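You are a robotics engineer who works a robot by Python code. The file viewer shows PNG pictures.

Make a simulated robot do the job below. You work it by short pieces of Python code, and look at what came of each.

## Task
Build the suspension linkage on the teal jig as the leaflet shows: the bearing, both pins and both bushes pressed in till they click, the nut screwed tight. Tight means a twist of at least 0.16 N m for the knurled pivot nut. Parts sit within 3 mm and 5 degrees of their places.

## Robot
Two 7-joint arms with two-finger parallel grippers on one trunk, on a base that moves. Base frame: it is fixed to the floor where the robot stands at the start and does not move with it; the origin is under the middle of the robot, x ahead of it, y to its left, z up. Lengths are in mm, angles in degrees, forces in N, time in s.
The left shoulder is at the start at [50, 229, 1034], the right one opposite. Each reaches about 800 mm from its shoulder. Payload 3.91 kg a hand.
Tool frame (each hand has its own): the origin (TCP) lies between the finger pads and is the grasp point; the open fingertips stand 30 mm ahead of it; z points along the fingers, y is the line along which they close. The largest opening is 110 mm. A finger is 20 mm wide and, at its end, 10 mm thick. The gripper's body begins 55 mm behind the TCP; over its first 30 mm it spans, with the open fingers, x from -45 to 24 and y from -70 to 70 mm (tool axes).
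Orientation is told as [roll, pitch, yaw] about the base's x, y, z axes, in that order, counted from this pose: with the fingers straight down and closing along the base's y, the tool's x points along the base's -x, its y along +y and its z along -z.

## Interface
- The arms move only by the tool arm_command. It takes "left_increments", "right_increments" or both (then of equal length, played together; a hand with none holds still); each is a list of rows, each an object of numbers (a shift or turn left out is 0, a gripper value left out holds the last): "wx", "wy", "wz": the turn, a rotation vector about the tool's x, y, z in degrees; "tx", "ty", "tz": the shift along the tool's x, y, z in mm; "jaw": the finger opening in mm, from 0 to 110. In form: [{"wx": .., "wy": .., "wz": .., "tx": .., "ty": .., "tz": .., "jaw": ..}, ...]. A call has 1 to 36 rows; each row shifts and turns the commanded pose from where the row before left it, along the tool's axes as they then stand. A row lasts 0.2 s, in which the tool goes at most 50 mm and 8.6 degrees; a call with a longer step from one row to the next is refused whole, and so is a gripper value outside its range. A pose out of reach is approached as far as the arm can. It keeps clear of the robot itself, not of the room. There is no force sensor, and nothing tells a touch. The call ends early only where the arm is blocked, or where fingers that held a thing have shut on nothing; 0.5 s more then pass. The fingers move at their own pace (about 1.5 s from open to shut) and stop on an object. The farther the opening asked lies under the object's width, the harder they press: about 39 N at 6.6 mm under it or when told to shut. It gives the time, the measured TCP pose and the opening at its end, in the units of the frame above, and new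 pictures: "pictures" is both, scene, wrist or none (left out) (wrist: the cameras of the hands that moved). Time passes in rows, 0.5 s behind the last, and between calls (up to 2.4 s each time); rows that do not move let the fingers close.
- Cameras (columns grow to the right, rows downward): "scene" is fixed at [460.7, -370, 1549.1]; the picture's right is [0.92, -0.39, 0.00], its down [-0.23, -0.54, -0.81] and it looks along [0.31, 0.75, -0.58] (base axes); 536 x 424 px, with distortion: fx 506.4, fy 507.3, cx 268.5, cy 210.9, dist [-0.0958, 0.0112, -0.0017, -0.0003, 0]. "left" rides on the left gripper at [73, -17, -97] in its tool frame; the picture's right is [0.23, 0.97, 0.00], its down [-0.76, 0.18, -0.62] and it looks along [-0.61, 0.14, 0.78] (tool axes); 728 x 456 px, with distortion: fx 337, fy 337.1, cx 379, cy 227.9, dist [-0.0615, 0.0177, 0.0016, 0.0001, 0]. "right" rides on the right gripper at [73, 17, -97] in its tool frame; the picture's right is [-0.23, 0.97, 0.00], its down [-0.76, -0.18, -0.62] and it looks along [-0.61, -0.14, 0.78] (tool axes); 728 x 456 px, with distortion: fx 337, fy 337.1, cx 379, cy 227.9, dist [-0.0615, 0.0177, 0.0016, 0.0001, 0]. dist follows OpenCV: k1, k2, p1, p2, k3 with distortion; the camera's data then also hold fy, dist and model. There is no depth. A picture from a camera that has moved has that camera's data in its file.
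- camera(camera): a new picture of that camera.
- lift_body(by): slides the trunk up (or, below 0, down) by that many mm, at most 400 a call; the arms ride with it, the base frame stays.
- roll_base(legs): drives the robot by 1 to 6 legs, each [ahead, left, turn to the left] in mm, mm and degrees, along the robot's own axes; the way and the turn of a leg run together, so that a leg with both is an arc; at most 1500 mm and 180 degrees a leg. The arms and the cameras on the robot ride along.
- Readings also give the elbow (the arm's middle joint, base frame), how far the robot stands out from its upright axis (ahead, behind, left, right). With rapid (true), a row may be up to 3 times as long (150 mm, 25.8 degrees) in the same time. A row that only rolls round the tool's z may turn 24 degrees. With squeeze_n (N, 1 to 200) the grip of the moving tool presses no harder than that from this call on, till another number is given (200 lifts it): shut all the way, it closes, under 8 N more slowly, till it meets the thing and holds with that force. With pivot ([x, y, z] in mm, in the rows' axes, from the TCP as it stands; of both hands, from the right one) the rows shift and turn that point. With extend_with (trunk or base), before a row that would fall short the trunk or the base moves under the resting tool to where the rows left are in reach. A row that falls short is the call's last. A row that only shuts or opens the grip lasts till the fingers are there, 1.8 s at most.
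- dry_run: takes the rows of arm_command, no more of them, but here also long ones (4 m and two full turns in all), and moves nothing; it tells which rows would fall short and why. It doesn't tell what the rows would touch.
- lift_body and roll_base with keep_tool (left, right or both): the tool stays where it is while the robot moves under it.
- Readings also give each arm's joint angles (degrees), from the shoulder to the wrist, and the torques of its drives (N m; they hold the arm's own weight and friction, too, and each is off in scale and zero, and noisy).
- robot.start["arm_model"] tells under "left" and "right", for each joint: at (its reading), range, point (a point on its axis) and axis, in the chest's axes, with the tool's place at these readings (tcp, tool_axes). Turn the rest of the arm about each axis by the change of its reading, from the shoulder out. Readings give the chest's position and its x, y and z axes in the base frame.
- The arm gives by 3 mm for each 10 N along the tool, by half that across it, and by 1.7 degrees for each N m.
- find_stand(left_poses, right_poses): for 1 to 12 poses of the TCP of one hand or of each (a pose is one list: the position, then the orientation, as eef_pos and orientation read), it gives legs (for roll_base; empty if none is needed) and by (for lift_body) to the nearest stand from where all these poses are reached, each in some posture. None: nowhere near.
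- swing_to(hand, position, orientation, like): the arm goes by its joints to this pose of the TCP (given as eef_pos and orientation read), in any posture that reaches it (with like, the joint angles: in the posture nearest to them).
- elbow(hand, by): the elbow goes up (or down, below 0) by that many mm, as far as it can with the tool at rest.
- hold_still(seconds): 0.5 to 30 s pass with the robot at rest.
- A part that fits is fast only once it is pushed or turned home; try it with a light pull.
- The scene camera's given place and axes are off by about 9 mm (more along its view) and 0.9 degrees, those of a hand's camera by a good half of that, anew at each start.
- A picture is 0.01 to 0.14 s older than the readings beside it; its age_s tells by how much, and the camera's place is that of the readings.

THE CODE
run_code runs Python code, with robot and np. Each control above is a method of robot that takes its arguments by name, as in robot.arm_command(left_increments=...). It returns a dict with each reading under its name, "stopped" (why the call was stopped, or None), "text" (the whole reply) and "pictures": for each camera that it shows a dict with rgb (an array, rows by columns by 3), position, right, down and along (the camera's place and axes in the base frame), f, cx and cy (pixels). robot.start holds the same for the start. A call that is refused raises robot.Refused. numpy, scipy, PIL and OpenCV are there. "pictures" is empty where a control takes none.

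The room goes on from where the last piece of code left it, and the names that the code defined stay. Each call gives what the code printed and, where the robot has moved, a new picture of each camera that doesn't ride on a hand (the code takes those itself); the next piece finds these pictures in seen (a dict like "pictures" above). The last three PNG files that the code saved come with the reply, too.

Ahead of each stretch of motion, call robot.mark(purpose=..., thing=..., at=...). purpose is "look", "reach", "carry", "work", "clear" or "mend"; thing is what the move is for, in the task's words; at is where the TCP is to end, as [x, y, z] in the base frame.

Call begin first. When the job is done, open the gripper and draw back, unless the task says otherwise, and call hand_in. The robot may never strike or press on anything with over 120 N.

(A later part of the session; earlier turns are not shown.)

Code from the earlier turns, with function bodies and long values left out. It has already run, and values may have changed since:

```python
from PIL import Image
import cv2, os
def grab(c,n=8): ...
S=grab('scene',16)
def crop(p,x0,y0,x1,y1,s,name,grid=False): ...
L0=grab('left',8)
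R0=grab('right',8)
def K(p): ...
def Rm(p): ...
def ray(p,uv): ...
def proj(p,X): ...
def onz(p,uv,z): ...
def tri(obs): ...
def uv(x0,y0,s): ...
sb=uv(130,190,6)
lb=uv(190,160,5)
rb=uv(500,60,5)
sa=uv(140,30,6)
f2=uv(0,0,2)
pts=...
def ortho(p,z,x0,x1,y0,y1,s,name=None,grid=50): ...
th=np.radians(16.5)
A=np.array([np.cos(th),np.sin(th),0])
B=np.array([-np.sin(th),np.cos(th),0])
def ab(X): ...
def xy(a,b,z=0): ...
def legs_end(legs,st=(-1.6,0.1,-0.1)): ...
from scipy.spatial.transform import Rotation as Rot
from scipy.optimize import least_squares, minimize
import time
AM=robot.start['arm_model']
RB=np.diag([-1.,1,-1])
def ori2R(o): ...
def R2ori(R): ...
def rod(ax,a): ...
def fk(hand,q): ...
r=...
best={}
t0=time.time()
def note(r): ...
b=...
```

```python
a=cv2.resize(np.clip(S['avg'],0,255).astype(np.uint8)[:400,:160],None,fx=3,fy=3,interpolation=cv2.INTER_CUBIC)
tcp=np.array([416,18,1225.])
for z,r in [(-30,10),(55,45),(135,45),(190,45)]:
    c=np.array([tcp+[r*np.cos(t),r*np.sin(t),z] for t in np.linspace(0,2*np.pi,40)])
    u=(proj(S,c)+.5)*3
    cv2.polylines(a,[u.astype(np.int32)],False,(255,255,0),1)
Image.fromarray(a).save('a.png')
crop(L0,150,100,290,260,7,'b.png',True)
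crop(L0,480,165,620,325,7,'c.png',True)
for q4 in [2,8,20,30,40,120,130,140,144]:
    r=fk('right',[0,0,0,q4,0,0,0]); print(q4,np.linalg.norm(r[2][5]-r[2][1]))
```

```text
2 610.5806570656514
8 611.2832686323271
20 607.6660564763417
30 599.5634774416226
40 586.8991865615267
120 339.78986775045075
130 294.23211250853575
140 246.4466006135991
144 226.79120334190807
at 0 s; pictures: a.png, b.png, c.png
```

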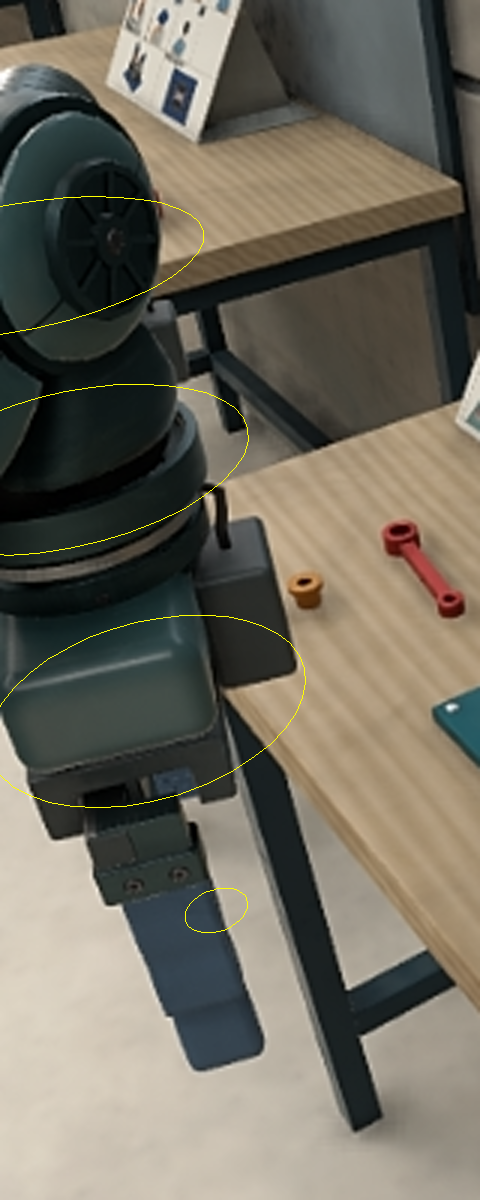

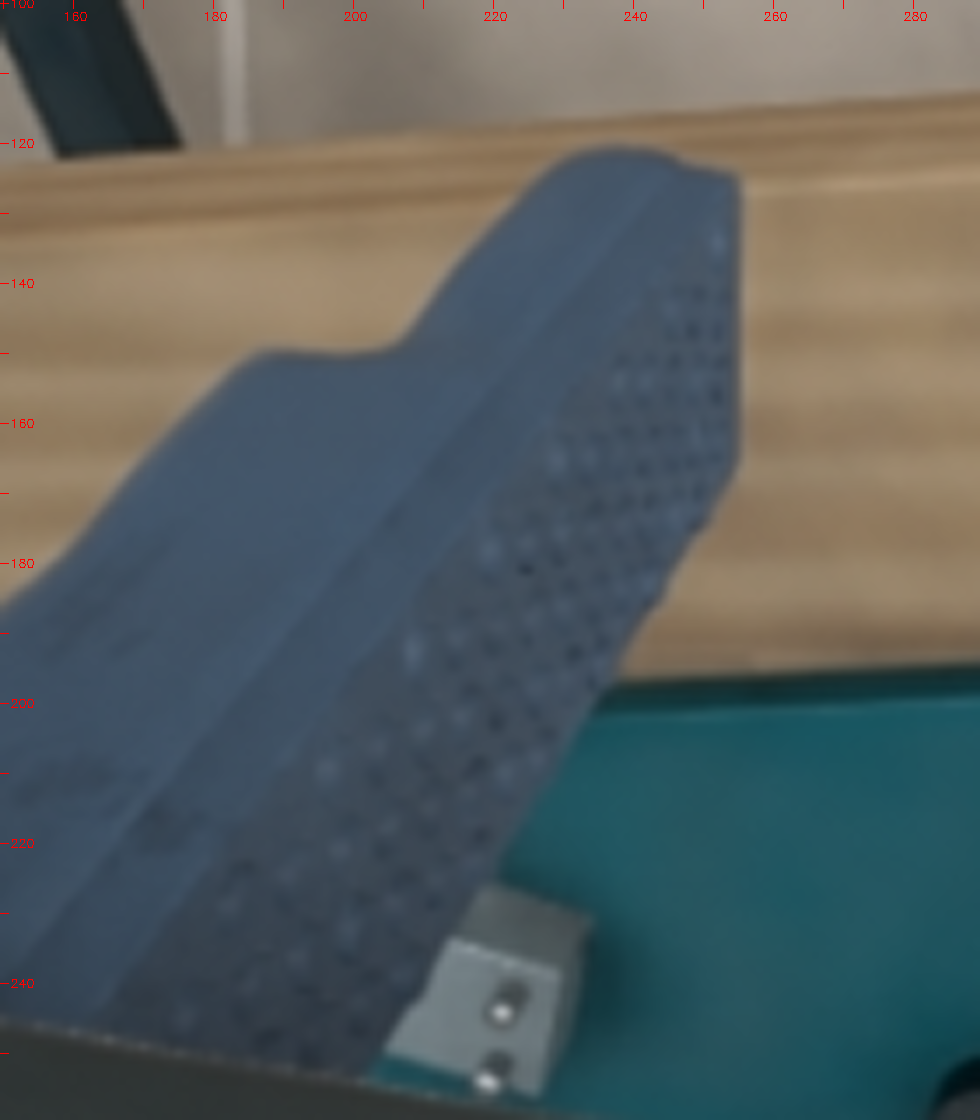

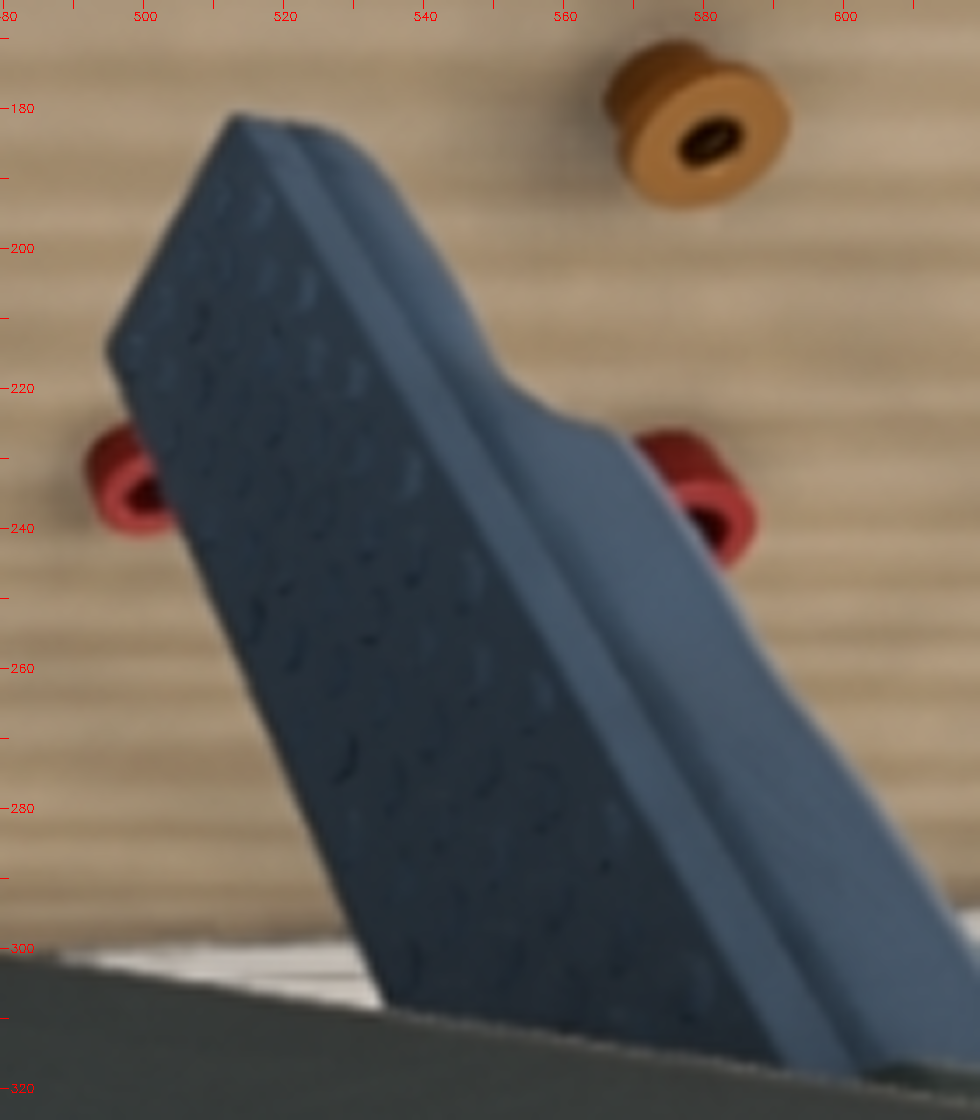

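```python
def orth(M):
    U,s,Vt=np.linalg.svd(M); return U@Vt
st=robot.start
NOM={}
for h,p in [('left',L0),('right',R0)]:
    Rt=ori2R(st[h+'_orientation']); t=np.array(st[h+'_eef_pos'])
    Rc=orth(Rt.T@Rm(p)); pc=Rt.T@(p['position']-t)
    with np.printoptions(precision=4): print(h,pc,'\n',Rc.T, st[h+'_eef_pos'], st[h+'_orientation'])
    NOM[h]=(pc,Rc)
def mkcam(p,pos,R):
    q=dict(p); q['position']=np.array(pos); q['right'],q['down'],q['along']=R.T; return q
for h,p in [('left',L0),('right',R0)]:
    q=mkcam(p,*NOM[h])
    print(h,proj(q,[[10,-55,30],[-10,-55,30],[10,55,30],[-10,55,30]]))
crop(R0,160,165,300,325,7,'b.png',True)
crop(R0,490,105,630,265,7,'c.png',True)
```

```text
left [ 74.3711 -16.6298 -96.    ] 
 [[ 0.2307  0.973  -0.0007]
 [-0.7607  0.1799 -0.6237]
 [-0.6067  0.1444  0.7817]] [394.0, 441.1, 1125.2] [0.0, 0.0, -0.1]
right [ 73.1283  16.0022 -97.5281] 
 [[-0.2264  0.974  -0.002 ]
 [-0.7618 -0.1784 -0.6228]
 [-0.6069 -0.1395  0.7824]] [415.9, 18.0, 1225.1] [-0.1, 0.0, -0.1]
left [[247.5 136.1]
 [247.5 178.7]
 [502.7 190.2]
 [484.  224.8]]
right [[254.7 185.9]
 [273.2 220.8]
 [509.3 132.1]
 [509.2 174.9]]
at 0 s; pictures: b.png, c.png
```

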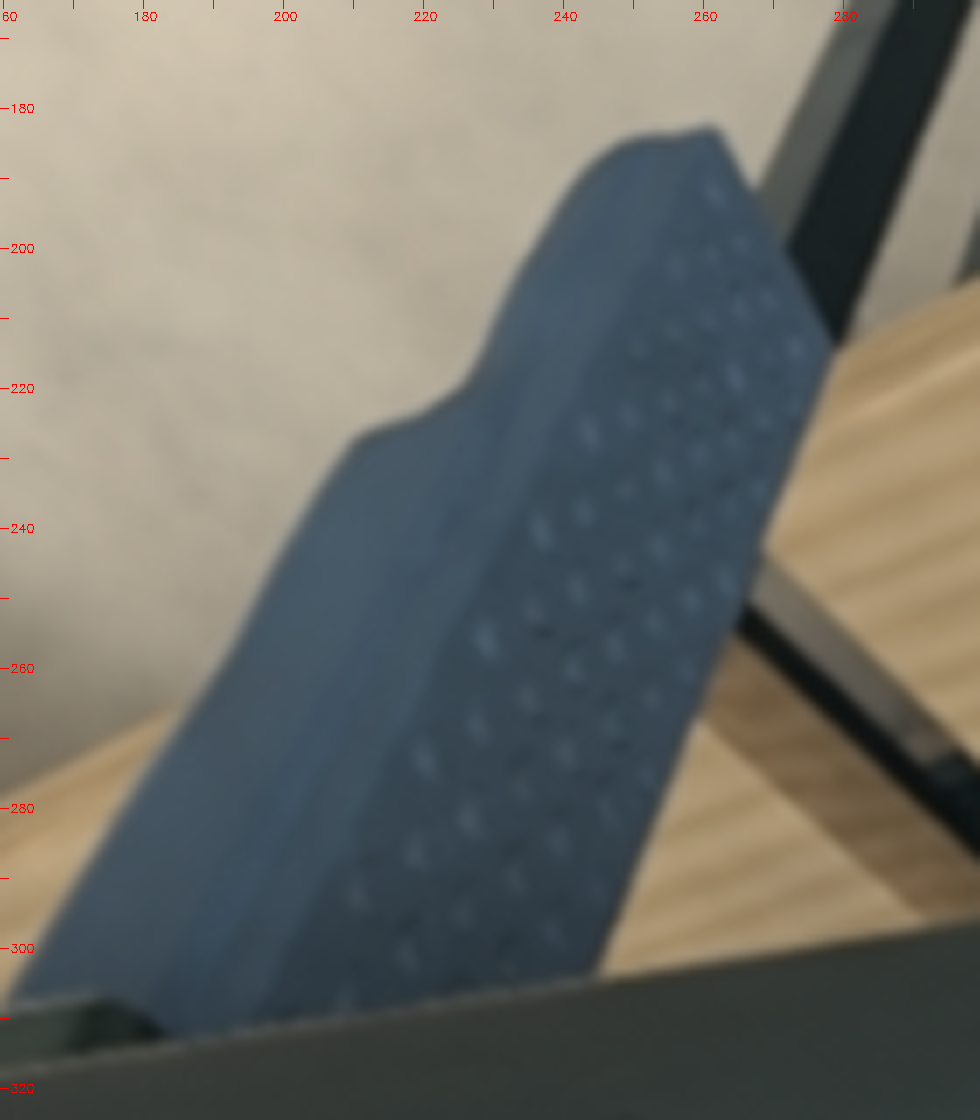

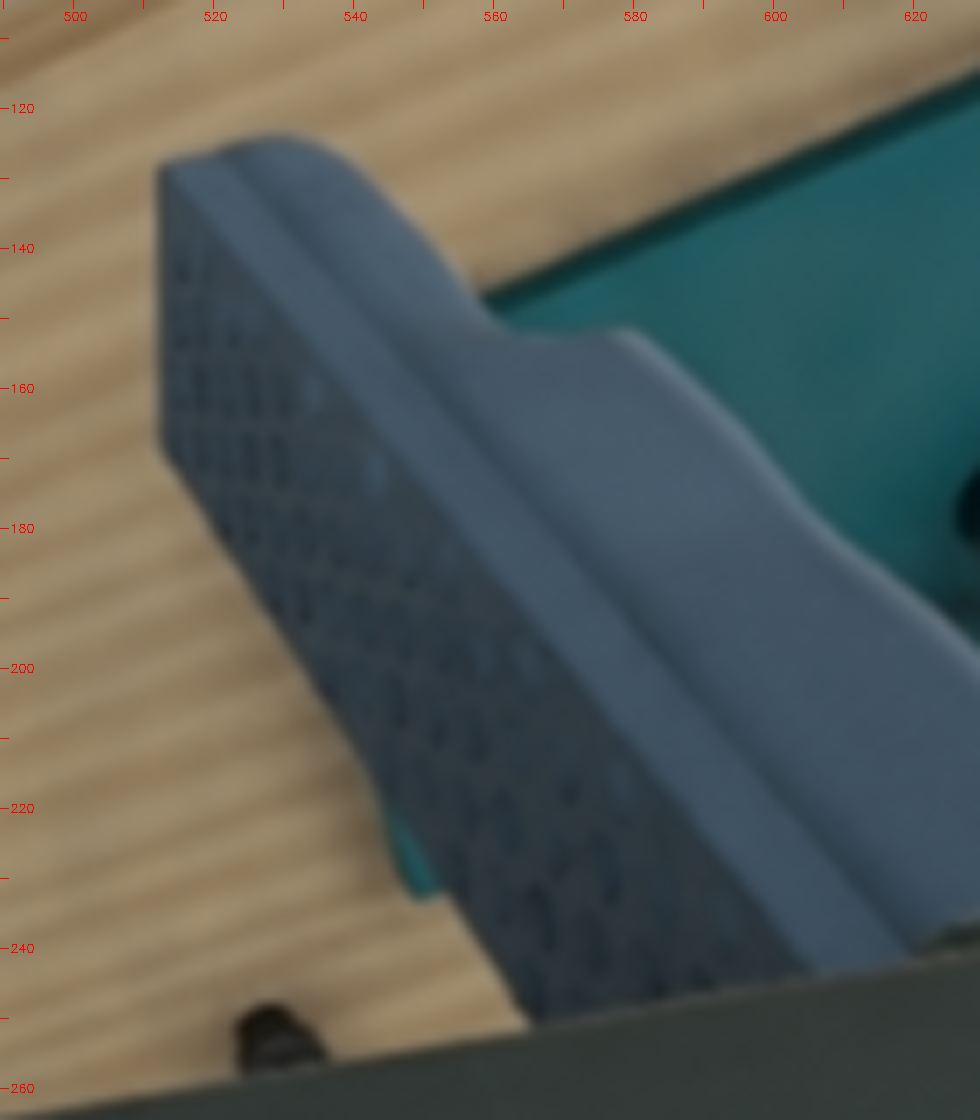

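```python
a1=uv(150,100,7);a2=uv(480,165,7);a3=uv(160,165,7);a4=uv(490,105,7)
FO={'left':dict(c=[(1,-1,a1(741,174)),(-1,-1,a1(741,462)),(1,1,a2(233,113)),(-1,1,a2(103,347))],
               e=[(-1,-1,a1(358,1080)),(1,-1,a1(85,1035)),(-1,1,a2(386,1005)),(1,1,a2(790,1068))],
               s=[f2(289,568.5),f2(549.5,610),f2(1098.5,690),f2(1281.5,714)]),
    'right':dict(c=[(1,-1,a3(714,124)),(-1,-1,a3(836,349)),(1,1,a4(157,166)),(-1,1,a4(157,446))],
               e=[(-1,-1,a3(600,977)),(1,-1,a3(247,1033)),(-1,1,a4(532,1027)),(1,1,a4(818,975))],
               s=[f2(317,693.5),f2(491.5,670),f2(1007,594),f2(1249,554.5)])}
def nomR(s):
    al=np.array([-0.6068,0.142*s,0.782]); ri=np.array([0.2285*s,0.9735,0]); dn=np.cross(al,ri)
    return orth(np.stack([ri,dn,al],1))
NOM={'left':(np.array([73.3,-16.8,-96.8]),nomR(1)),'right':(np.array([73.3,16.8,-96.8]),nomR(-1))}
HC={k:L0[k] for k in ['f','fy','cx','cy','dist']}
def pj(c,pos,R,X):
    Xc=(np.atleast_2d(X)-pos)@R; x=Xc[:,0]/Xc[:,2]; y=Xc[:,1]/Xc[:,2]; r2=x*x+y*y
    k1,k2,p1,p2,k3=c['dist']; cc=1+k1*r2+k2*r2*r2
    return np.stack([c['f']*(x*cc+2*p1*x*y+p2*(r2+2*x*x))+c['cx'],c['fy']*(y*cc+p1*(r2+2*y*y)+2*p2*x*y)+c['cy']],1)
def mount(h,d): return NOM[h][0]+d[:3], Rot.from_rotvec(np.radians(d[3:6])).as_matrix()@NOM[h][1]
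def finger_res(h,d,g):
    w,zt,hy,sx,sz,y1,y2=g; pos,R=mount(h,d); r=[]
    for sxx,sy,u in FO[h]['c']: r+=list((pj(HC,pos,R,np.array([sxx*w,sy*hy,zt]))[0]-u)/0.5)
    for sxx,sy,u in FO[h]['e']:
        q=pj(HC,pos,R,np.array([[sxx*w,sy*hy,z] for z in np.linspace(-10,-60,26)])); i=min(np.argmin(np.linalg.norm(q-u,axis=1)),24)
        t=q[i+1]-q[i]; t/=np.linalg.norm(t); v=u-q[i]; r.append((t[0]*v[1]-t[1]*v[0])/0.7)
    for y,u in zip([-y1,-y2,y2,y1],FO[h]['s']): r+=list((pj(HC,pos,R,np.array([sx,y,sz]))[0]-u)/0.5)
    return r
def res(x):
    g=x[12:]
    return np.r_[finger_res('left',x[:6],g),finger_res('right',x[6:12],g),x[:3]/3.5,x[3:6]/.4,x[6:9]/3.5,x[9:12]/.4,(g[0]-10)/1,(g[1]-30)/.5,(g[2]-55)/.3]
s=least_squares(res,np.r_[np.zeros(12),10,30,55,24,-62,50,25])
with np.printoptions(precision=2):
    print(s.x[:6],s.x[6:12],s.x[12:]); print(s.fun); print(np.sqrt(np.diag(np.linalg.inv(s.jac.T@s.jac))))
MD={'left':s.x[:6].copy(),'right':s.x[6:12].copy()}; G=s.x[12:].copy()
```

```text
[-4.09 -1.06 -0.24  0.42 -0.23  0.11] [-0.86 -2.68 -4.33 -0.11  0.2   0.18] [  9.42  30.09  54.98  22.84 -62.61  45.26  24.8 ]
[ 0.12 -0.06 -0.79  0.66  0.06 -0.6   0.39  0.04  0.61 -0.73  0.24 -0.85
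  0.1  -0.23  0.25  0.19  0.08 -0.25 -0.01  0.27  1.1  -0.24 -0.06  0.95
  0.15 -0.61  0.22 -0.47 -1.19 -0.48  0.12 -1.43  0.02  0.33  0.15  0.01
  0.33 -0.34  0.05  0.09 -1.17 -0.3  -0.07  1.06 -0.57  0.27 -0.25 -0.76
 -1.24 -0.28  0.49  0.45 -0.58  0.19 -0.07]
[0.43 0.3  0.84 0.08 0.13 0.1  0.45 0.26 0.86 0.07 0.14 0.09 0.09 0.49
 0.29 0.44 0.75 0.42 0.24]
at 0 s; pictures: none, as the robot has not moved
```

```python
def hcam(p,h,tcp,Rt,d=None):
    pos,R=mount(h,MD[h] if d is None else d); return mkcam(p,tcp+Rt@pos,Rt@R)
L0c=hcam(L0,'left',np.array([393.5,441.4,1124.8]),ori2R([0,0,-0.03]))
R0c=hcam(R0,'right',np.array([416,17.9,1225.1]),ori2R([-0.03,0,-0.03]))
S0=dict(S)
def scam(d,p=None): return mkcam(S0 if p is None else p,S0['position']+d[:3],Rot.from_rotvec(np.radians(d[3:6])).as_matrix()@orth(Rm(S0)))
OB=dict(
 scrNL=[('S',sb(123,274)),(L0c,lb(1108,208))],
 scrFL=[('S',sb(441,131)),(L0c,lb(1108,575))],
 cNL=[('S',sb(84,277)),(L0c,lb(1153,166))],
 cFL=[('S',sb(455,109)),(L0c,lb(1143,594))],
 pegL1=[('S',sb(317,218)),(L0c,lb(948,438))],
 pegL2=[('S',sb(360,187)),(L0c,lb(967,494))],
 pegR1=[('S',sb(635,570)),(L0c,lb(159,421))],
 pegR2=[('S',sb(702,558)),(L0c,lb(149,471))],
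 boss=[('S',sb(621,391)),(L0c,lb(516,520)),(R0c,rb(707,591))],
 studtop=[('S',sb(613,240)),(R0c,rb(838,700))],
 stoptop=[('S',sb(713,328)),(R0c,rb(700,716))],
 bearing=[('S',f2(203,387)),(L0c,a2(707,136))])
def res(x):
    Sc=scam(x[:6]); r=list(x[:3]/6)+list(x[3:6]/.6)
    for i,(n,o) in enumerate(OB.items()):
        X=x[6+3*i:9+3*i]
        for c,u in o:
            c=Sc if isinstance(c,str) else c
            r+=list((pj(c,c['position'],Rm(c),X)[0]-u)/.5)
    r+=list((pj(Sc,Sc['position'],Rm(Sc),np.array([416,18-64,1195.5]))[0]-(229/3-.5,1063/3-.5))/1.5)
    r+= [(x[8]-x[11])/.3,(x[14]-x[17])/.3,(x[20]-x[26])/.3,(x[23]-x[29])/.3]
    return np.array(r)
x0=np.r_[np.zeros(6),np.concatenate([tri([(S if isinstance(c,str) else c,u) for c,u in o])[0] for o in OB.values()])]
s=least_squares(res,x0); SD=s.x[:6].copy(); Sc=scam(SD)
with np.printoptions(precision=2): print(SD,np.abs(s.fun).max(),np.sqrt(np.mean(s.fun**2)))
for i,n in enumerate(OB): print(n,s.x[6+3*i:9+3*i],ab(s.x[6+3*i:9+3*i]))
# table height from the jig's lower corner
top=onz(Sc,sb(650,848),s.x[14]); o,d=ray(Sc,sb(651,876)); t=((top-o)[:2]@d[:2])/(d[:2]@d[:2]); print('table',o+t*d)
ZT=(o+t*d)[2]
for n,(u,z) in pts.items(): X=onz(Sc,u,z-850+ZT); print(n,X,ab(X))
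```

```text
[ 5.17 10.87 -5.74 -0.5   0.72 -0.04] 1.811692074892834 0.5164928385642796
scrNL [552.  515.6 862.9] [675.7 337.6 862.9]
scrFL [682.1 553.9 862.9] [811.4 337.4 862.9]
cNL [539.1 523.9 859.7] [665.7 349.2 859.7]
cFL [691.6 568.5 859.6] [824.5 348.7 859.6]
pegL1 [618.8 489.2 886. ] [732.2 293.3 886. ]
pegL2 [637.3 499.  886.5] [752.8 297.5 886.5]
pegR1 [662.7 280.5 886. ] [715.1  80.7 886. ]
pegR2 [682.8 276.7 886.4] [733.2  71.3 886.4]
boss [691.1 376.4 872.1] [769.5 164.6 872.1]
studtop [693.  379.2 931.8] [772.2 166.8 931.8]
stoptop [722.4 368.7 894. ] [797.3 148.4 894. ]
bearing [474.3 709.1 870.5] [656.1 545.2 870.5]
table [635.7 197.5 847.3]
jigNL [538.8 525.4 857.3] [665.8 350.8 857.3]
jigFL [692.2 571.  857.3] [825.8 350.9 857.3]
jigFR [789.1 243.2 857.3] [825.7   9.1 857.3]
jigNR [636.5 199.3 857.3] [666.9  10.3 857.3]
gold_big [944.4 467.7 861.3] [1038.3  180.3  861.3]
gold_small [1012.6  415.1  857.3] [1088.8  110.4  857.3]
rock_c [998.5 289.2 875.3] [1039.5   -6.3  875.3]
rock_a [992.9 318.1 875.3] [1042.3   23.   875.3]
rock_b [1024.8  260.1  875.3] [1056.5  -41.6  875.3]
rock_t [960.2 285.6 875.3] [1001.8    1.2  875.3]
bush1 [834.4 208.4 867.3] [859.2 -37.1 867.3]
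bush2 [984.5  24.2 867.3] [ 950.8 -256.4  867.3]
pin1 [896.4 148.3 897.3] [ 901.6 -112.4  897.3]
pin2 [910.7  99.5 897.3] [ 901.4 -163.2  897.3]
nut [962.5 765.1 867.3] [1140.1  460.2  867.3]
washer [997.3 681.9 850.3] [1149.9  370.5  850.3]
red_big [561.4 768.2 861.3] [756.5 577.1 861.3]
red_small [580.1 659.1 857.3] [743.4 467.2 857.3]
lfBL [649.1 968.9 848.3] [897.6 744.7 848.3]
lfBR [773.  559.6 848.3] [900.1 317.  848.3]
lfbase [955.3 614.7 848.3] [1090.5  318.1  848.3]
tabNL [398.3 617.  847.3] [557.1 478.5 847.3]
tabN2 [575.6  40.4 847.3] [ 563.4 -124.7  847.3]
tabFL [1014.   894.4  847.3] [1226.2  569.6  847.3]
tabFR [1247.6  111.7  847.3] [1228.  -247.2  847.3]
tabL [ 659.5 1006.9  847.3] [918.4 778.1 847.3]
at 0 s; pictures: none, as the robot has not moved
```

```python
best={}
for hd in [30,45,60,-15,-30]:
  h=np.radians(hd); F=np.array([np.cos(h),np.sin(h),0]); Lf=np.array([-np.sin(h),np.cos(h),0])
  for bx,by in [(300,225),(300,300),(375,75),(300,375),(375,150),(300,450),(375,225),(375,300)]:
    c=np.array([bx,by,900.])
    r=robot.find_stand(left_poses=[list(c+F*645+Lf*229)+[0,0,hd],list(c+F*400+Lf*700)+[0,0,hd]],right_poses=[list(c+F*645-Lf*229)+[0,0,hd],list(c+F*400-Lf*700)+[0,0,hd]])
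    print(hd,(bx,by),ab(c)[:2],r.get('legs'),r.get('by'))
```

```text
30 (300, 225) [351.5 130.5] None None
30 (300, 300) [372.9 202.4] None None
30 (375, 75) [380.9 -34.6] None None
30 (300, 375) [394.2 274.4] None None
30 (375, 150) [402.2  37.3] None None
30 (300, 450) [415.5 346.3] None None
30 (375, 225) [423.5 109.2] None None
30 (375, 300) [444.8 181.1] None None
45 (300, 225) [351.5 130.5] None None
45 (300, 300) [372.9 202.4] None None
45 (375, 75) [380.9 -34.6] None None
45 (300, 375) [394.2 274.4] None None
45 (375, 150) [402.2  37.3] None None
45 (300, 450) [415.5 346.3] None None
45 (375, 225) [423.5 109.2] None None
45 (375, 300) [444.8 181.1] None None
60 (300, 225) [351.5 130.5] None None
60 (300, 300) [372.9 202.4] None None
60 (375, 75) [380.9 -34.6] None None
60 (300, 375) [394.2 274.4] None None
60 (375, 150) [402.2  37.3] None None
60 (300, 450) [415.5 346.3] None None
60 (375, 225) [423.5 109.2] None None
60 (375, 300) [444.8 181.1] None None
-15 (300, 225) [351.5 130.5] None None
-15 (300, 300) [372.9 202.4] None None
-15 (375, 75) [380.9 -34.6] None None
-15 (300, 375) [394.2 274.4] None None
-15 (375, 150) [402.2  37.3] None None
-15 (300, 450) [415.5 346.3] None None
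-15 (375, 225) [423.5 109.2] None None
-15 (375, 300) [444.8 181.1] None None
-30 (300, 225) [351.5 130.5] None None
-30 (300, 300) [372.9 202.4] None None
-30 (375, 75) [380.9 -34.6] None None
-30 (300, 375) [394.2 274.4] None None
-30 (375, 150) [402.2  37.3] None None
-30 (300, 450) [415.5 346.3] None None
-30 (375, 225) [423.5 109.2] None None
-30 (375, 300) [444.8 181.1] None None
at 0 s; pictures: scene
```

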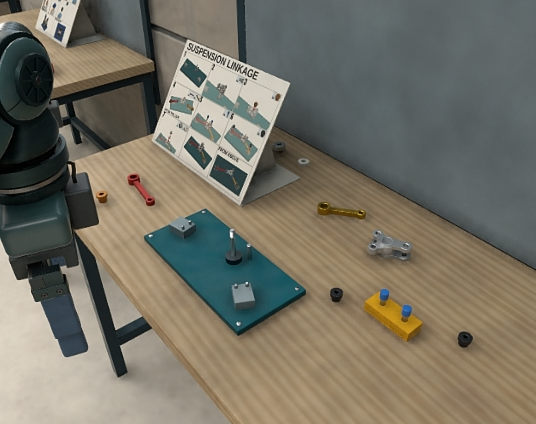

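```python
for hd in [30,45,60,-15,-30]:
  h=np.radians(hd); F=np.array([np.cos(h),np.sin(h),0]); Lf=np.array([-np.sin(h),np.cos(h),0])
  for bx,by in [(300,225),(300,300),(300,375),(375,150),(375,225),(375,300)]:
    c=np.array([bx,by,880.])
    r=robot.find_stand(left_poses=[list(c+F*635+Lf*229)+[0,0,hd]],right_poses=[list(c+F*635-Lf*229)+[0,0,hd]])
    print(hd,(bx,by),ab(c)[:2],r.get('legs'),r.get('by'),ab(legs_end(r['legs'])) if r.get('legs') else '')
r=robot.find_stand(left_poses=[list(xy(656,545,890))+[0,0,16],list(xy(750,522,880))+[0,0,100]],right_poses=[list(xy(1062,146,880))+[0,0,143],list(xy(1039,-6,890))+[0,0,-40],list(xy(716,58,930))+[0,0,-100]]);print(r['text'])
```

```text
30 (300, 225) [351.5 130.5] [[375.0, 300.0, 0.0], [0.0, 0.0, 15.0]] 0.0 [443.6 180.9  14.9]
30 (300, 300) [372.9 202.4] [[300.0, 525.0, 0.0], [0.0, 0.0, 15.0]] 0.0 [436.  418.   14.9]
30 (300, 375) [394.2 274.4] None None 
30 (375, 150) [402.2  37.3] None None 
30 (375, 225) [423.5 109.2] None None 
30 (375, 300) [444.8 181.1] None None 
45 (300, 225) [351.5 130.5] [[300.0, 525.0, 0.0], [0.0, 0.0, 15.0]] 0.0 [436.  418.   14.9]
45 (300, 300) [372.9 202.4] [[300.0, 525.0, 0.0], [0.0, 0.0, 15.0]] 0.0 [436.  418.   14.9]
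45 (300, 375) [394.2 274.4] None None 
45 (375, 150) [402.2  37.3] [[300.0, 375.0, 0.0], [0.0, 0.0, 30.0]] 0.0 [393.1 274.2  29.9]
45 (375, 225) [423.5 109.2] None None 
45 (375, 300) [444.8 181.1] None None 
60 (300, 225) [351.5 130.5] [[225.0, 450.0, 0.0], [0.0, 0.0, 60.0]] 0.0 [342.7 367.5  59.9]
60 (300, 300) [372.9 202.4] [[225.0, 525.0, 0.0], [0.0, 0.0, 60.0]] 0.0 [364.1 439.4  59.9]
60 (300, 375) [394.2 274.4] [[225.0, 525.0, 0.0], [0.0, 0.0, 60.0]] 0.0 [364.1 439.4  59.9]
60 (375, 150) [402.2  37.3] [[225.0, 450.0, 0.0], [0.0, 0.0, 60.0]] 0.0 [342.7 367.5  59.9]
60 (375, 225) [423.5 109.2] [[225.0, 525.0, 0.0], [0.0, 0.0, 60.0]] 0.0 [364.1 439.4  59.9]
60 (375, 300) [444.8 181.1] [[225.0, 525.0, 0.0], [0.0, 0.0, 60.0]] 0.0 [364.1 439.4  59.9]
-15 (300, 225) [351.5 130.5] [[375.0, 0.0, 0.0], [0.0, 0.0, -15.0]] 0.0 [ 357.9 -106.6  -15.1]
-15 (300, 300) [372.9 202.4] [[375.0, 0.0, 0.0], [0.0, 0.0, -15.0]] 0.0 [ 357.9 -106.6  -15.1]
-15 (300, 375) [394.2 274.4] [[375.0, 150.0, 0.0]] 0.0 [400.7  37.2  -0.1]
-15 (375, 150) [402.2  37.3] [[375.0, 0.0, 0.0], [0.0, 0.0, -15.0]] 0.0 [ 357.9 -106.6  -15.1]
-15 (375, 225) [423.5 109.2] [[375.0, 0.0, 0.0], [0.0, 0.0, -15.0]] 0.0 [ 357.9 -106.6  -15.1]
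-15 (375, 300) [444.8 181.1] None None 
-30 (300, 225) [351.5 130.5] [[375.0, -75.0, 0.0], [0.0, 0.0, -15.0]] 0.0 [ 336.4 -178.5  -15.1]
-30 (300, 300) [372.9 202.4] [[375.0, 0.0, 0.0], [0.0, 0.0, -15.0]] 0.0 [ 357.9 -106.6  -15.1]
-30 (300, 375) [394.2 274.4] [[375.0, 0.0, 0.0], [0.0, 0.0, -15.0]] 0.0 [ 357.9 -106.6  -15.1]
-30 (375, 150) [402.2  37.3] [[375.0, -150.0, 0.0], [0.0, 0.0, -30.0]] 0.0 [ 315.  -250.3  -30.1]
-30 (375, 225) [423.5 109.2] [[375.0, -75.0, 0.0], [0.0, 0.0, -30.0]] 0.0 [ 336.4 -178.5  -30.1]
-30 (375, 300) [444.8 181.1] [[375.0, 0.0, 0.0], [0.0, 0.0, -30.0]] 0.0 [ 357.9 -106.6  -30.1]
legs: [[300.0, 375.0, 0.0], [0.0, 0.0, 30.0]]
by: 0.0
at 0 s; pictures: scene
```

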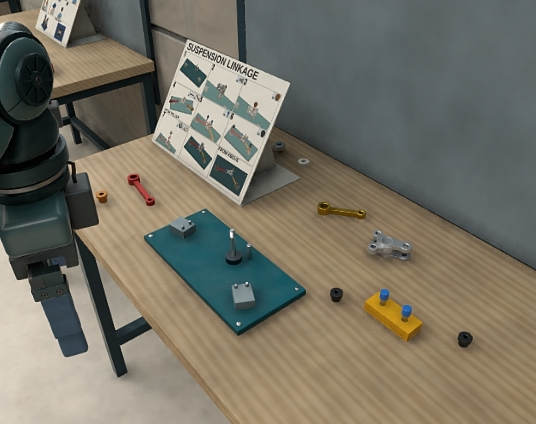

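```python
LOG=[]; STATE={'r':robot.start}
def rec(r,tag=''):
    STATE['r']=r; LOG.append((tag,{k:v for k,v in r.items() if k!='pictures'})); return r
def leg_to(a,b,hd_rel):
    x,y,h=STATE['r']['robot x, y, heading']; T=xy(a,b); turn=16.5+hd_rel-h
    d=np.array([T[0]-x,T[1]-y]); m=np.radians(h+turn/2); k=np.sinc(np.radians(turn)/2/np.pi)
    return [float((d[0]*np.cos(m)+d[1]*np.sin(m))/k),float((-d[0]*np.sin(m)+d[1]*np.cos(m))/k),float(turn)]
leg=leg_to(402,195,14); print(leg,ab(legs_end([leg])))
robot.mark(purpose='reach',thing='rocker',at=[998,289,900])
r=rec(robot.lift_body(by=130),'lift'); print(r['text'])
V1={h:grab(h,4) for h in ['left','right']}
for h in V1: V1[h]['rd']=LOG[-1][1]; V1[h]['hand']=h
r=rec(robot.roll_base(legs=[leg]),'roll'); print(r['text'])
V2={h:grab(h,6) for h in ['left','right']}
for h in V2: V2[h]['rd']=LOG[-1][1]; V2[h]['hand']=h
crop(V2['left'],0,0,728,456,2,'a.png'); crop(V2['right'],0,0,728,456,2,'b.png')
```

```text
[403.7719134997167, 205.99355980246688, 30.6] [402.  195.   30.5]
t: 2.1
left_eef_pos: [394.1, 442.4, 1253.8]
left_orientation: [0.0, 0.0, 0.0]
left_finger_gap: 109.9
left_joint angles: [-12.6, 127.0, 28.7, 80.5, 124.9, -106.1, 9.2]
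left_joint torques: [6.99, 10.52, 7.14, -4.93, 0.06, -0.06, 0.12]
left_elbow: [107.9, 472.5, 1351.1]
right_eef_pos: [415.8, 19.7, 1353.8]
right_orientation: [-0.1, 0.0, -0.1]
right_finger_gap: 109.9
right_joint angles: [142.0, -4.9, -105.1, 42.7, -39.6, 115.1, -127.8]
right_joint torques: [10.98, 3.66, 2.98, -4.22, -0.07, 0.05, 0.01]
right_elbow: [243.8, -183.0, 1405.5]
trunk travel left (down, up): [-384.0, 119.0]
robot x, y, heading: [-1.6, 0.1, -0.1]
stands out: [464.0, 295.0, 539.0, 295.0]
chest position: [0.5, 1.4, 1164.0]
chest axes: [[1.0, 0.0, -0.0002], [0.0, 1.0, -0.0001], [0.0002, 0.0001, 1.0]]
t: 5.3
left_eef_pos: [444.5, 886.6, 1255.1]
left_orientation: [0.0, 0.0, 30.6]
left_finger_gap: 109.9
left_joint angles: [-12.6, 127.1, 28.7, 80.3, 124.9, -106.2, 9.1]
left_joint torques: [7.0, 9.46, 6.51, -4.82, -0.13, 0.01, 0.05]
left_elbow: [186.5, 765.0, 1350.2]
right_eef_pos: [679.5, 533.3, 1354.5]
right_orientation: [0.1, 0.0, 30.6]
right_finger_gap: 109.9
right_joint angles: [142.0, -5.0, -105.1, 42.5, -39.6, 115.2, -127.9]
right_joint torques: [10.36, 4.33, 2.95, -4.13, -0.08, -0.02, 0.05]
right_elbow: [632.3, 271.2, 1401.3]
trunk travel left (down, up): [-384.0, 119.0]
robot x, y, heading: [326.4, 306.1, 30.5]
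stands out: [464.0, 295.0, 539.0, 295.0]
chest position: [329.7, 305.9, 1164.1]
chest axes: [[0.8607, 0.509, 0.0001], [-0.509, 0.8607, 0.0002], [0.0, -0.0002, 1.0]]
at 5 s; pictures: scene, a.png, b.png
```

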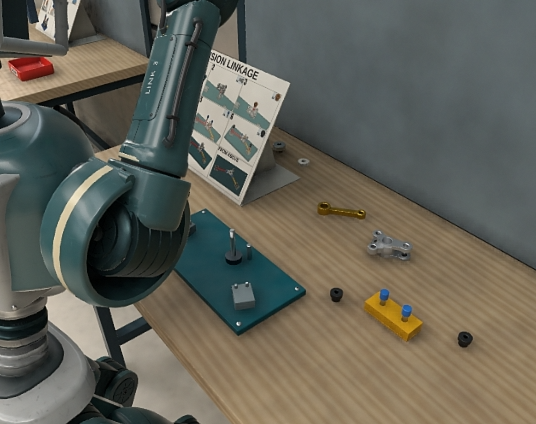

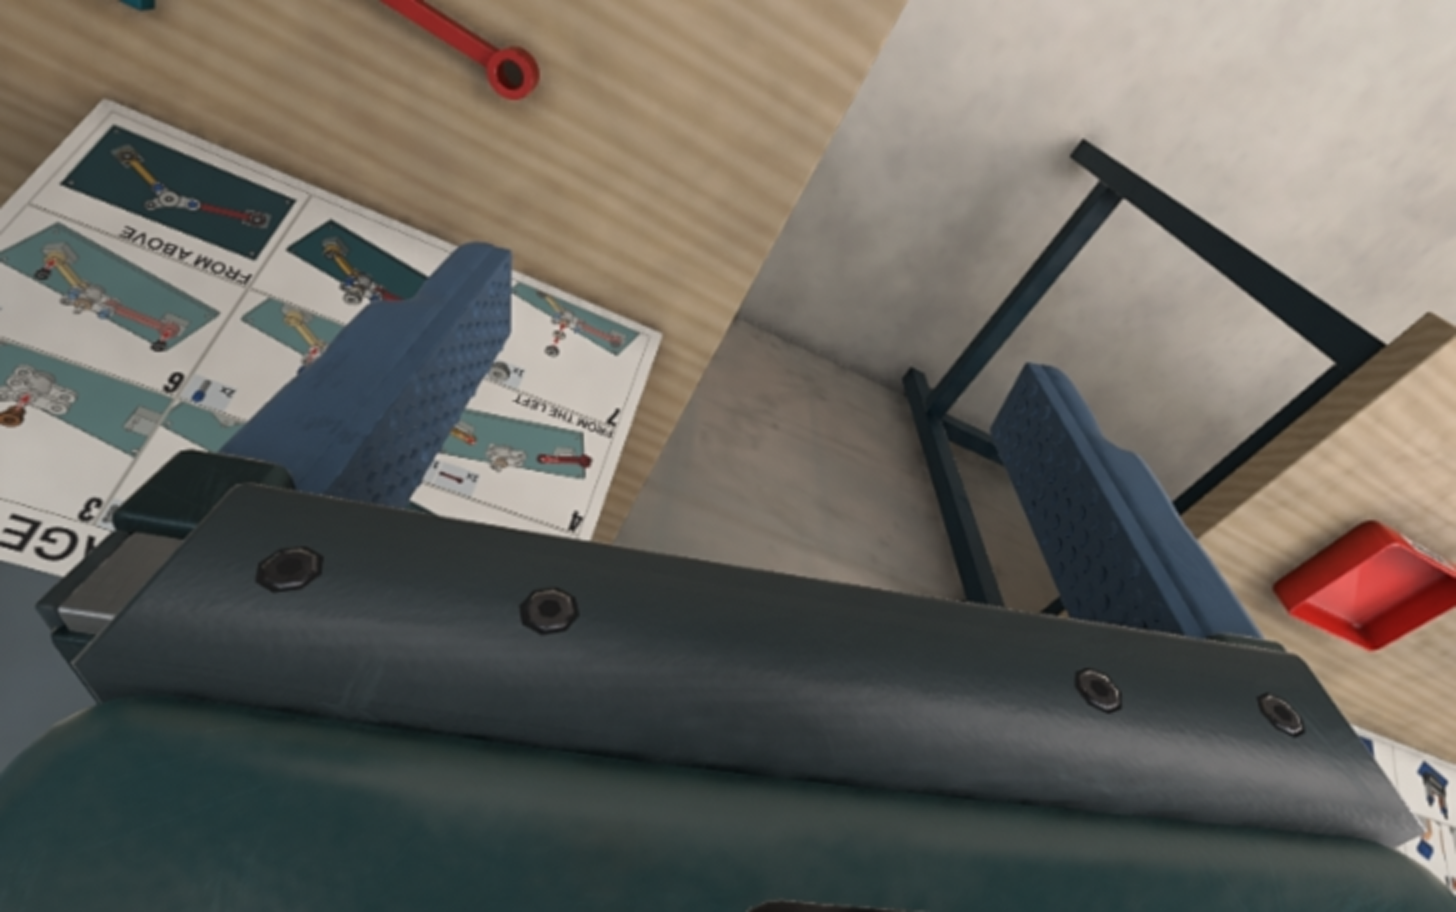

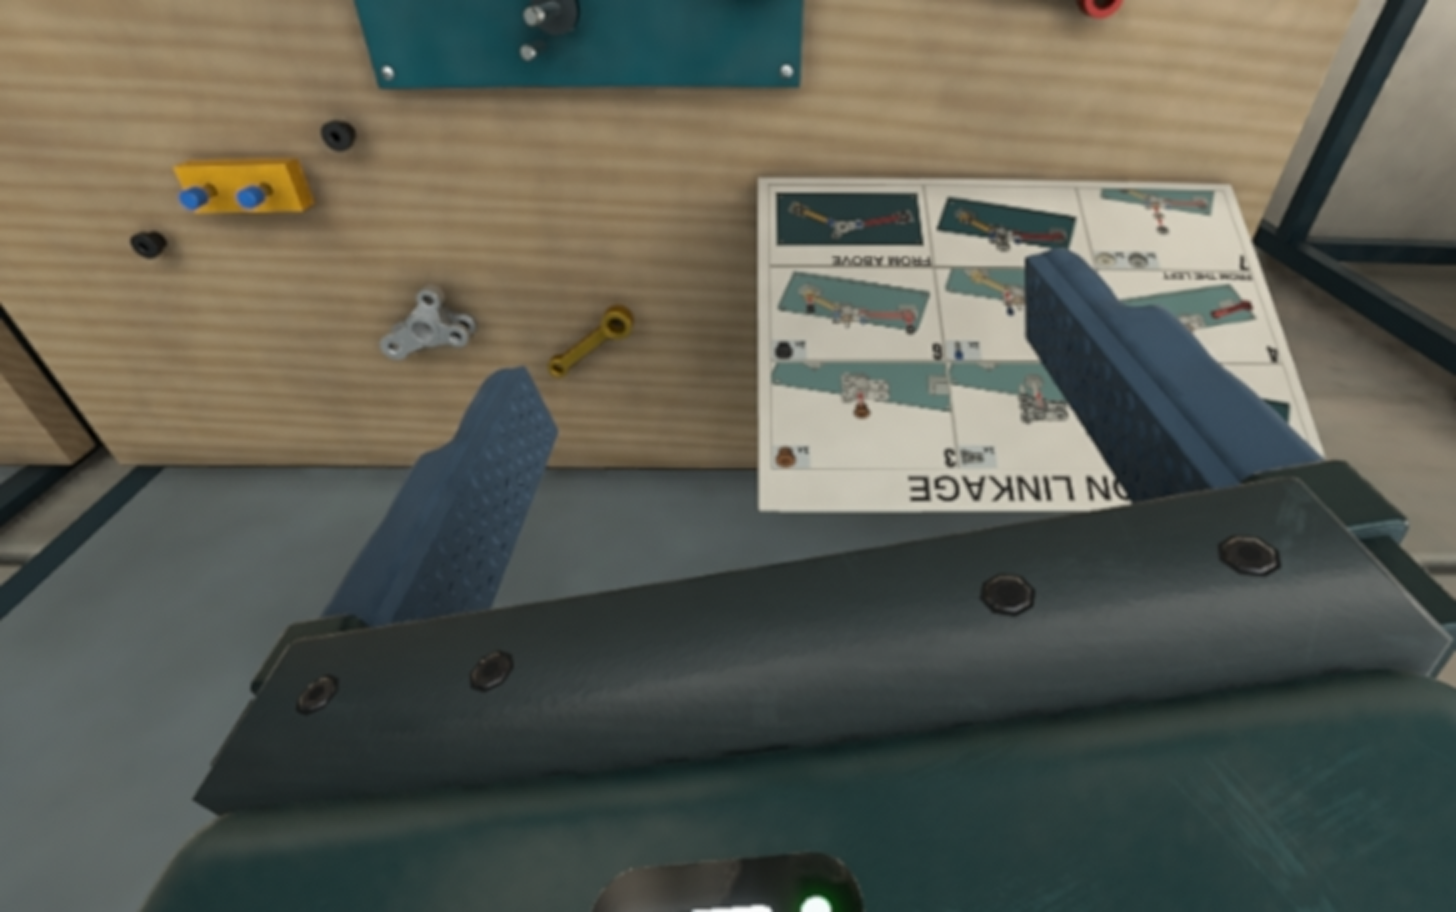

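```python
def pose_est(rd,h,p=None):
    # fuse the TCP reading with the joints' and the camera's
    t1=np.array(rd[h+'_eef_pos']); R1=ori2R(rd[h+'_orientation'])
    Rc=orth(np.array(rd['chest axes']).T); t,R,_,_=fk(h,rd[h+'_joint angles'])
    t2=np.array(rd['chest position'])+Rc@t; R2=Rc@R
    out=[(t1,R1),(t2,R2)]
    if p is not None:
        R3=orth(Rm(p))@NOM[h][1].T; out.append((p['position']-R3@NOM[h][0],R3))
    return out
for V in [V1,V2]:
    for h in V:
        with np.printoptions(precision=2):
            for t,R in pose_est(V[h]['rd'],h,V[h]): print(h,t,R2ori(R))
def cal(p):
    e=pose_est(p['rd'],p['hand'],p); t=np.mean([x[0] for x in e],0); R=orth(sum(x[1] for x in e))
    q=hcam(p,p['hand'],t,R); q['tcp']=t; q['Rt']=R; return q
L2=cal(V2['left']); R2=cal(V2['right'])
lf={}
for n,o in dict(BR=[(Sc,sa(603,1056)),(L2,f2(106,98)),(R2,f2(758,178))],BL=[(Sc,sa(70,660)),(L2,f2(662,333)),(R2,f2(1231,185))],TR=[(Sc,sa(903,320)),(R2,f2(758,511))]).items():
    X,e=tri(o); lf[n]=X; print(n,ab(X),e)
def rect(p,name):
    W,Hh=1400,1000; uu,vv=np.meshgrid(np.linspace(0,1,W),np.linspace(1,0,Hh))
    X=lf['BL']+uu[...,None]*(lf['BR']-lf['BL'])+vv[...,None]*(lf['TR']-lf['BR'])
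    u=pj(p,p['position'],Rm(p),X.reshape(-1,3)).reshape(Hh,W,2).astype(np.float32)
    Image.fromarray(np.clip(cv2.remap(p['avg'],u[...,0],u[...,1],cv2.INTER_LANCZOS4)*1.25,0,255).astype(np.uint8)).save(name)
rect(L2,'a.png');rect(R2,'b.png'); crop(R2,50,0,330,200,5,'c.png',True)
```

```text
left [ 394.1  442.4 1253.8] [0. 0. 0.]
left [ 394.05  442.77 1253.77] [-0.05  0.01  0.01]
left [ 393.06  442.11 1254.58] [-0.02  0.02  0.03]
right [ 415.8   19.7 1353.8] [-0.1  0.  -0.1]
right [ 416.54   19.6  1354.05] [-0.03 -0.02 -0.06]
right [ 417.19   18.7  1355.4 ] [0.04 0.07 0.03]
left [ 444.5  886.6 1255.1] [ 0.   0.  30.6]
left [ 443.55  886.49 1255.03] [ 0.01 -0.01 30.64]
left [ 444.96  887.68 1255.56] [ 0.05  0.04 30.57]
right [ 679.5  533.3 1354.5] [ 0.1  0.  30.6]
right [ 678.41  533.41 1354.64] [-0.02 -0.02 30.58]
right [ 679.04  534.62 1356.06] [ 0.04 -0.14 30.76]
BR [899.6 317.1 848.5] [0.44204037195277596, 0.26955589151066695, 0.6289730812427499]
BL [893.  737.7 852.7] [1.2597733643322908, 0.40151726492702766, 1.1600937227601362]
TR [1052.1  319.1 1109.9] [0.5161535542836753, 0.5161535542836984]
at 5 s; pictures: a.png, b.png, c.png
```

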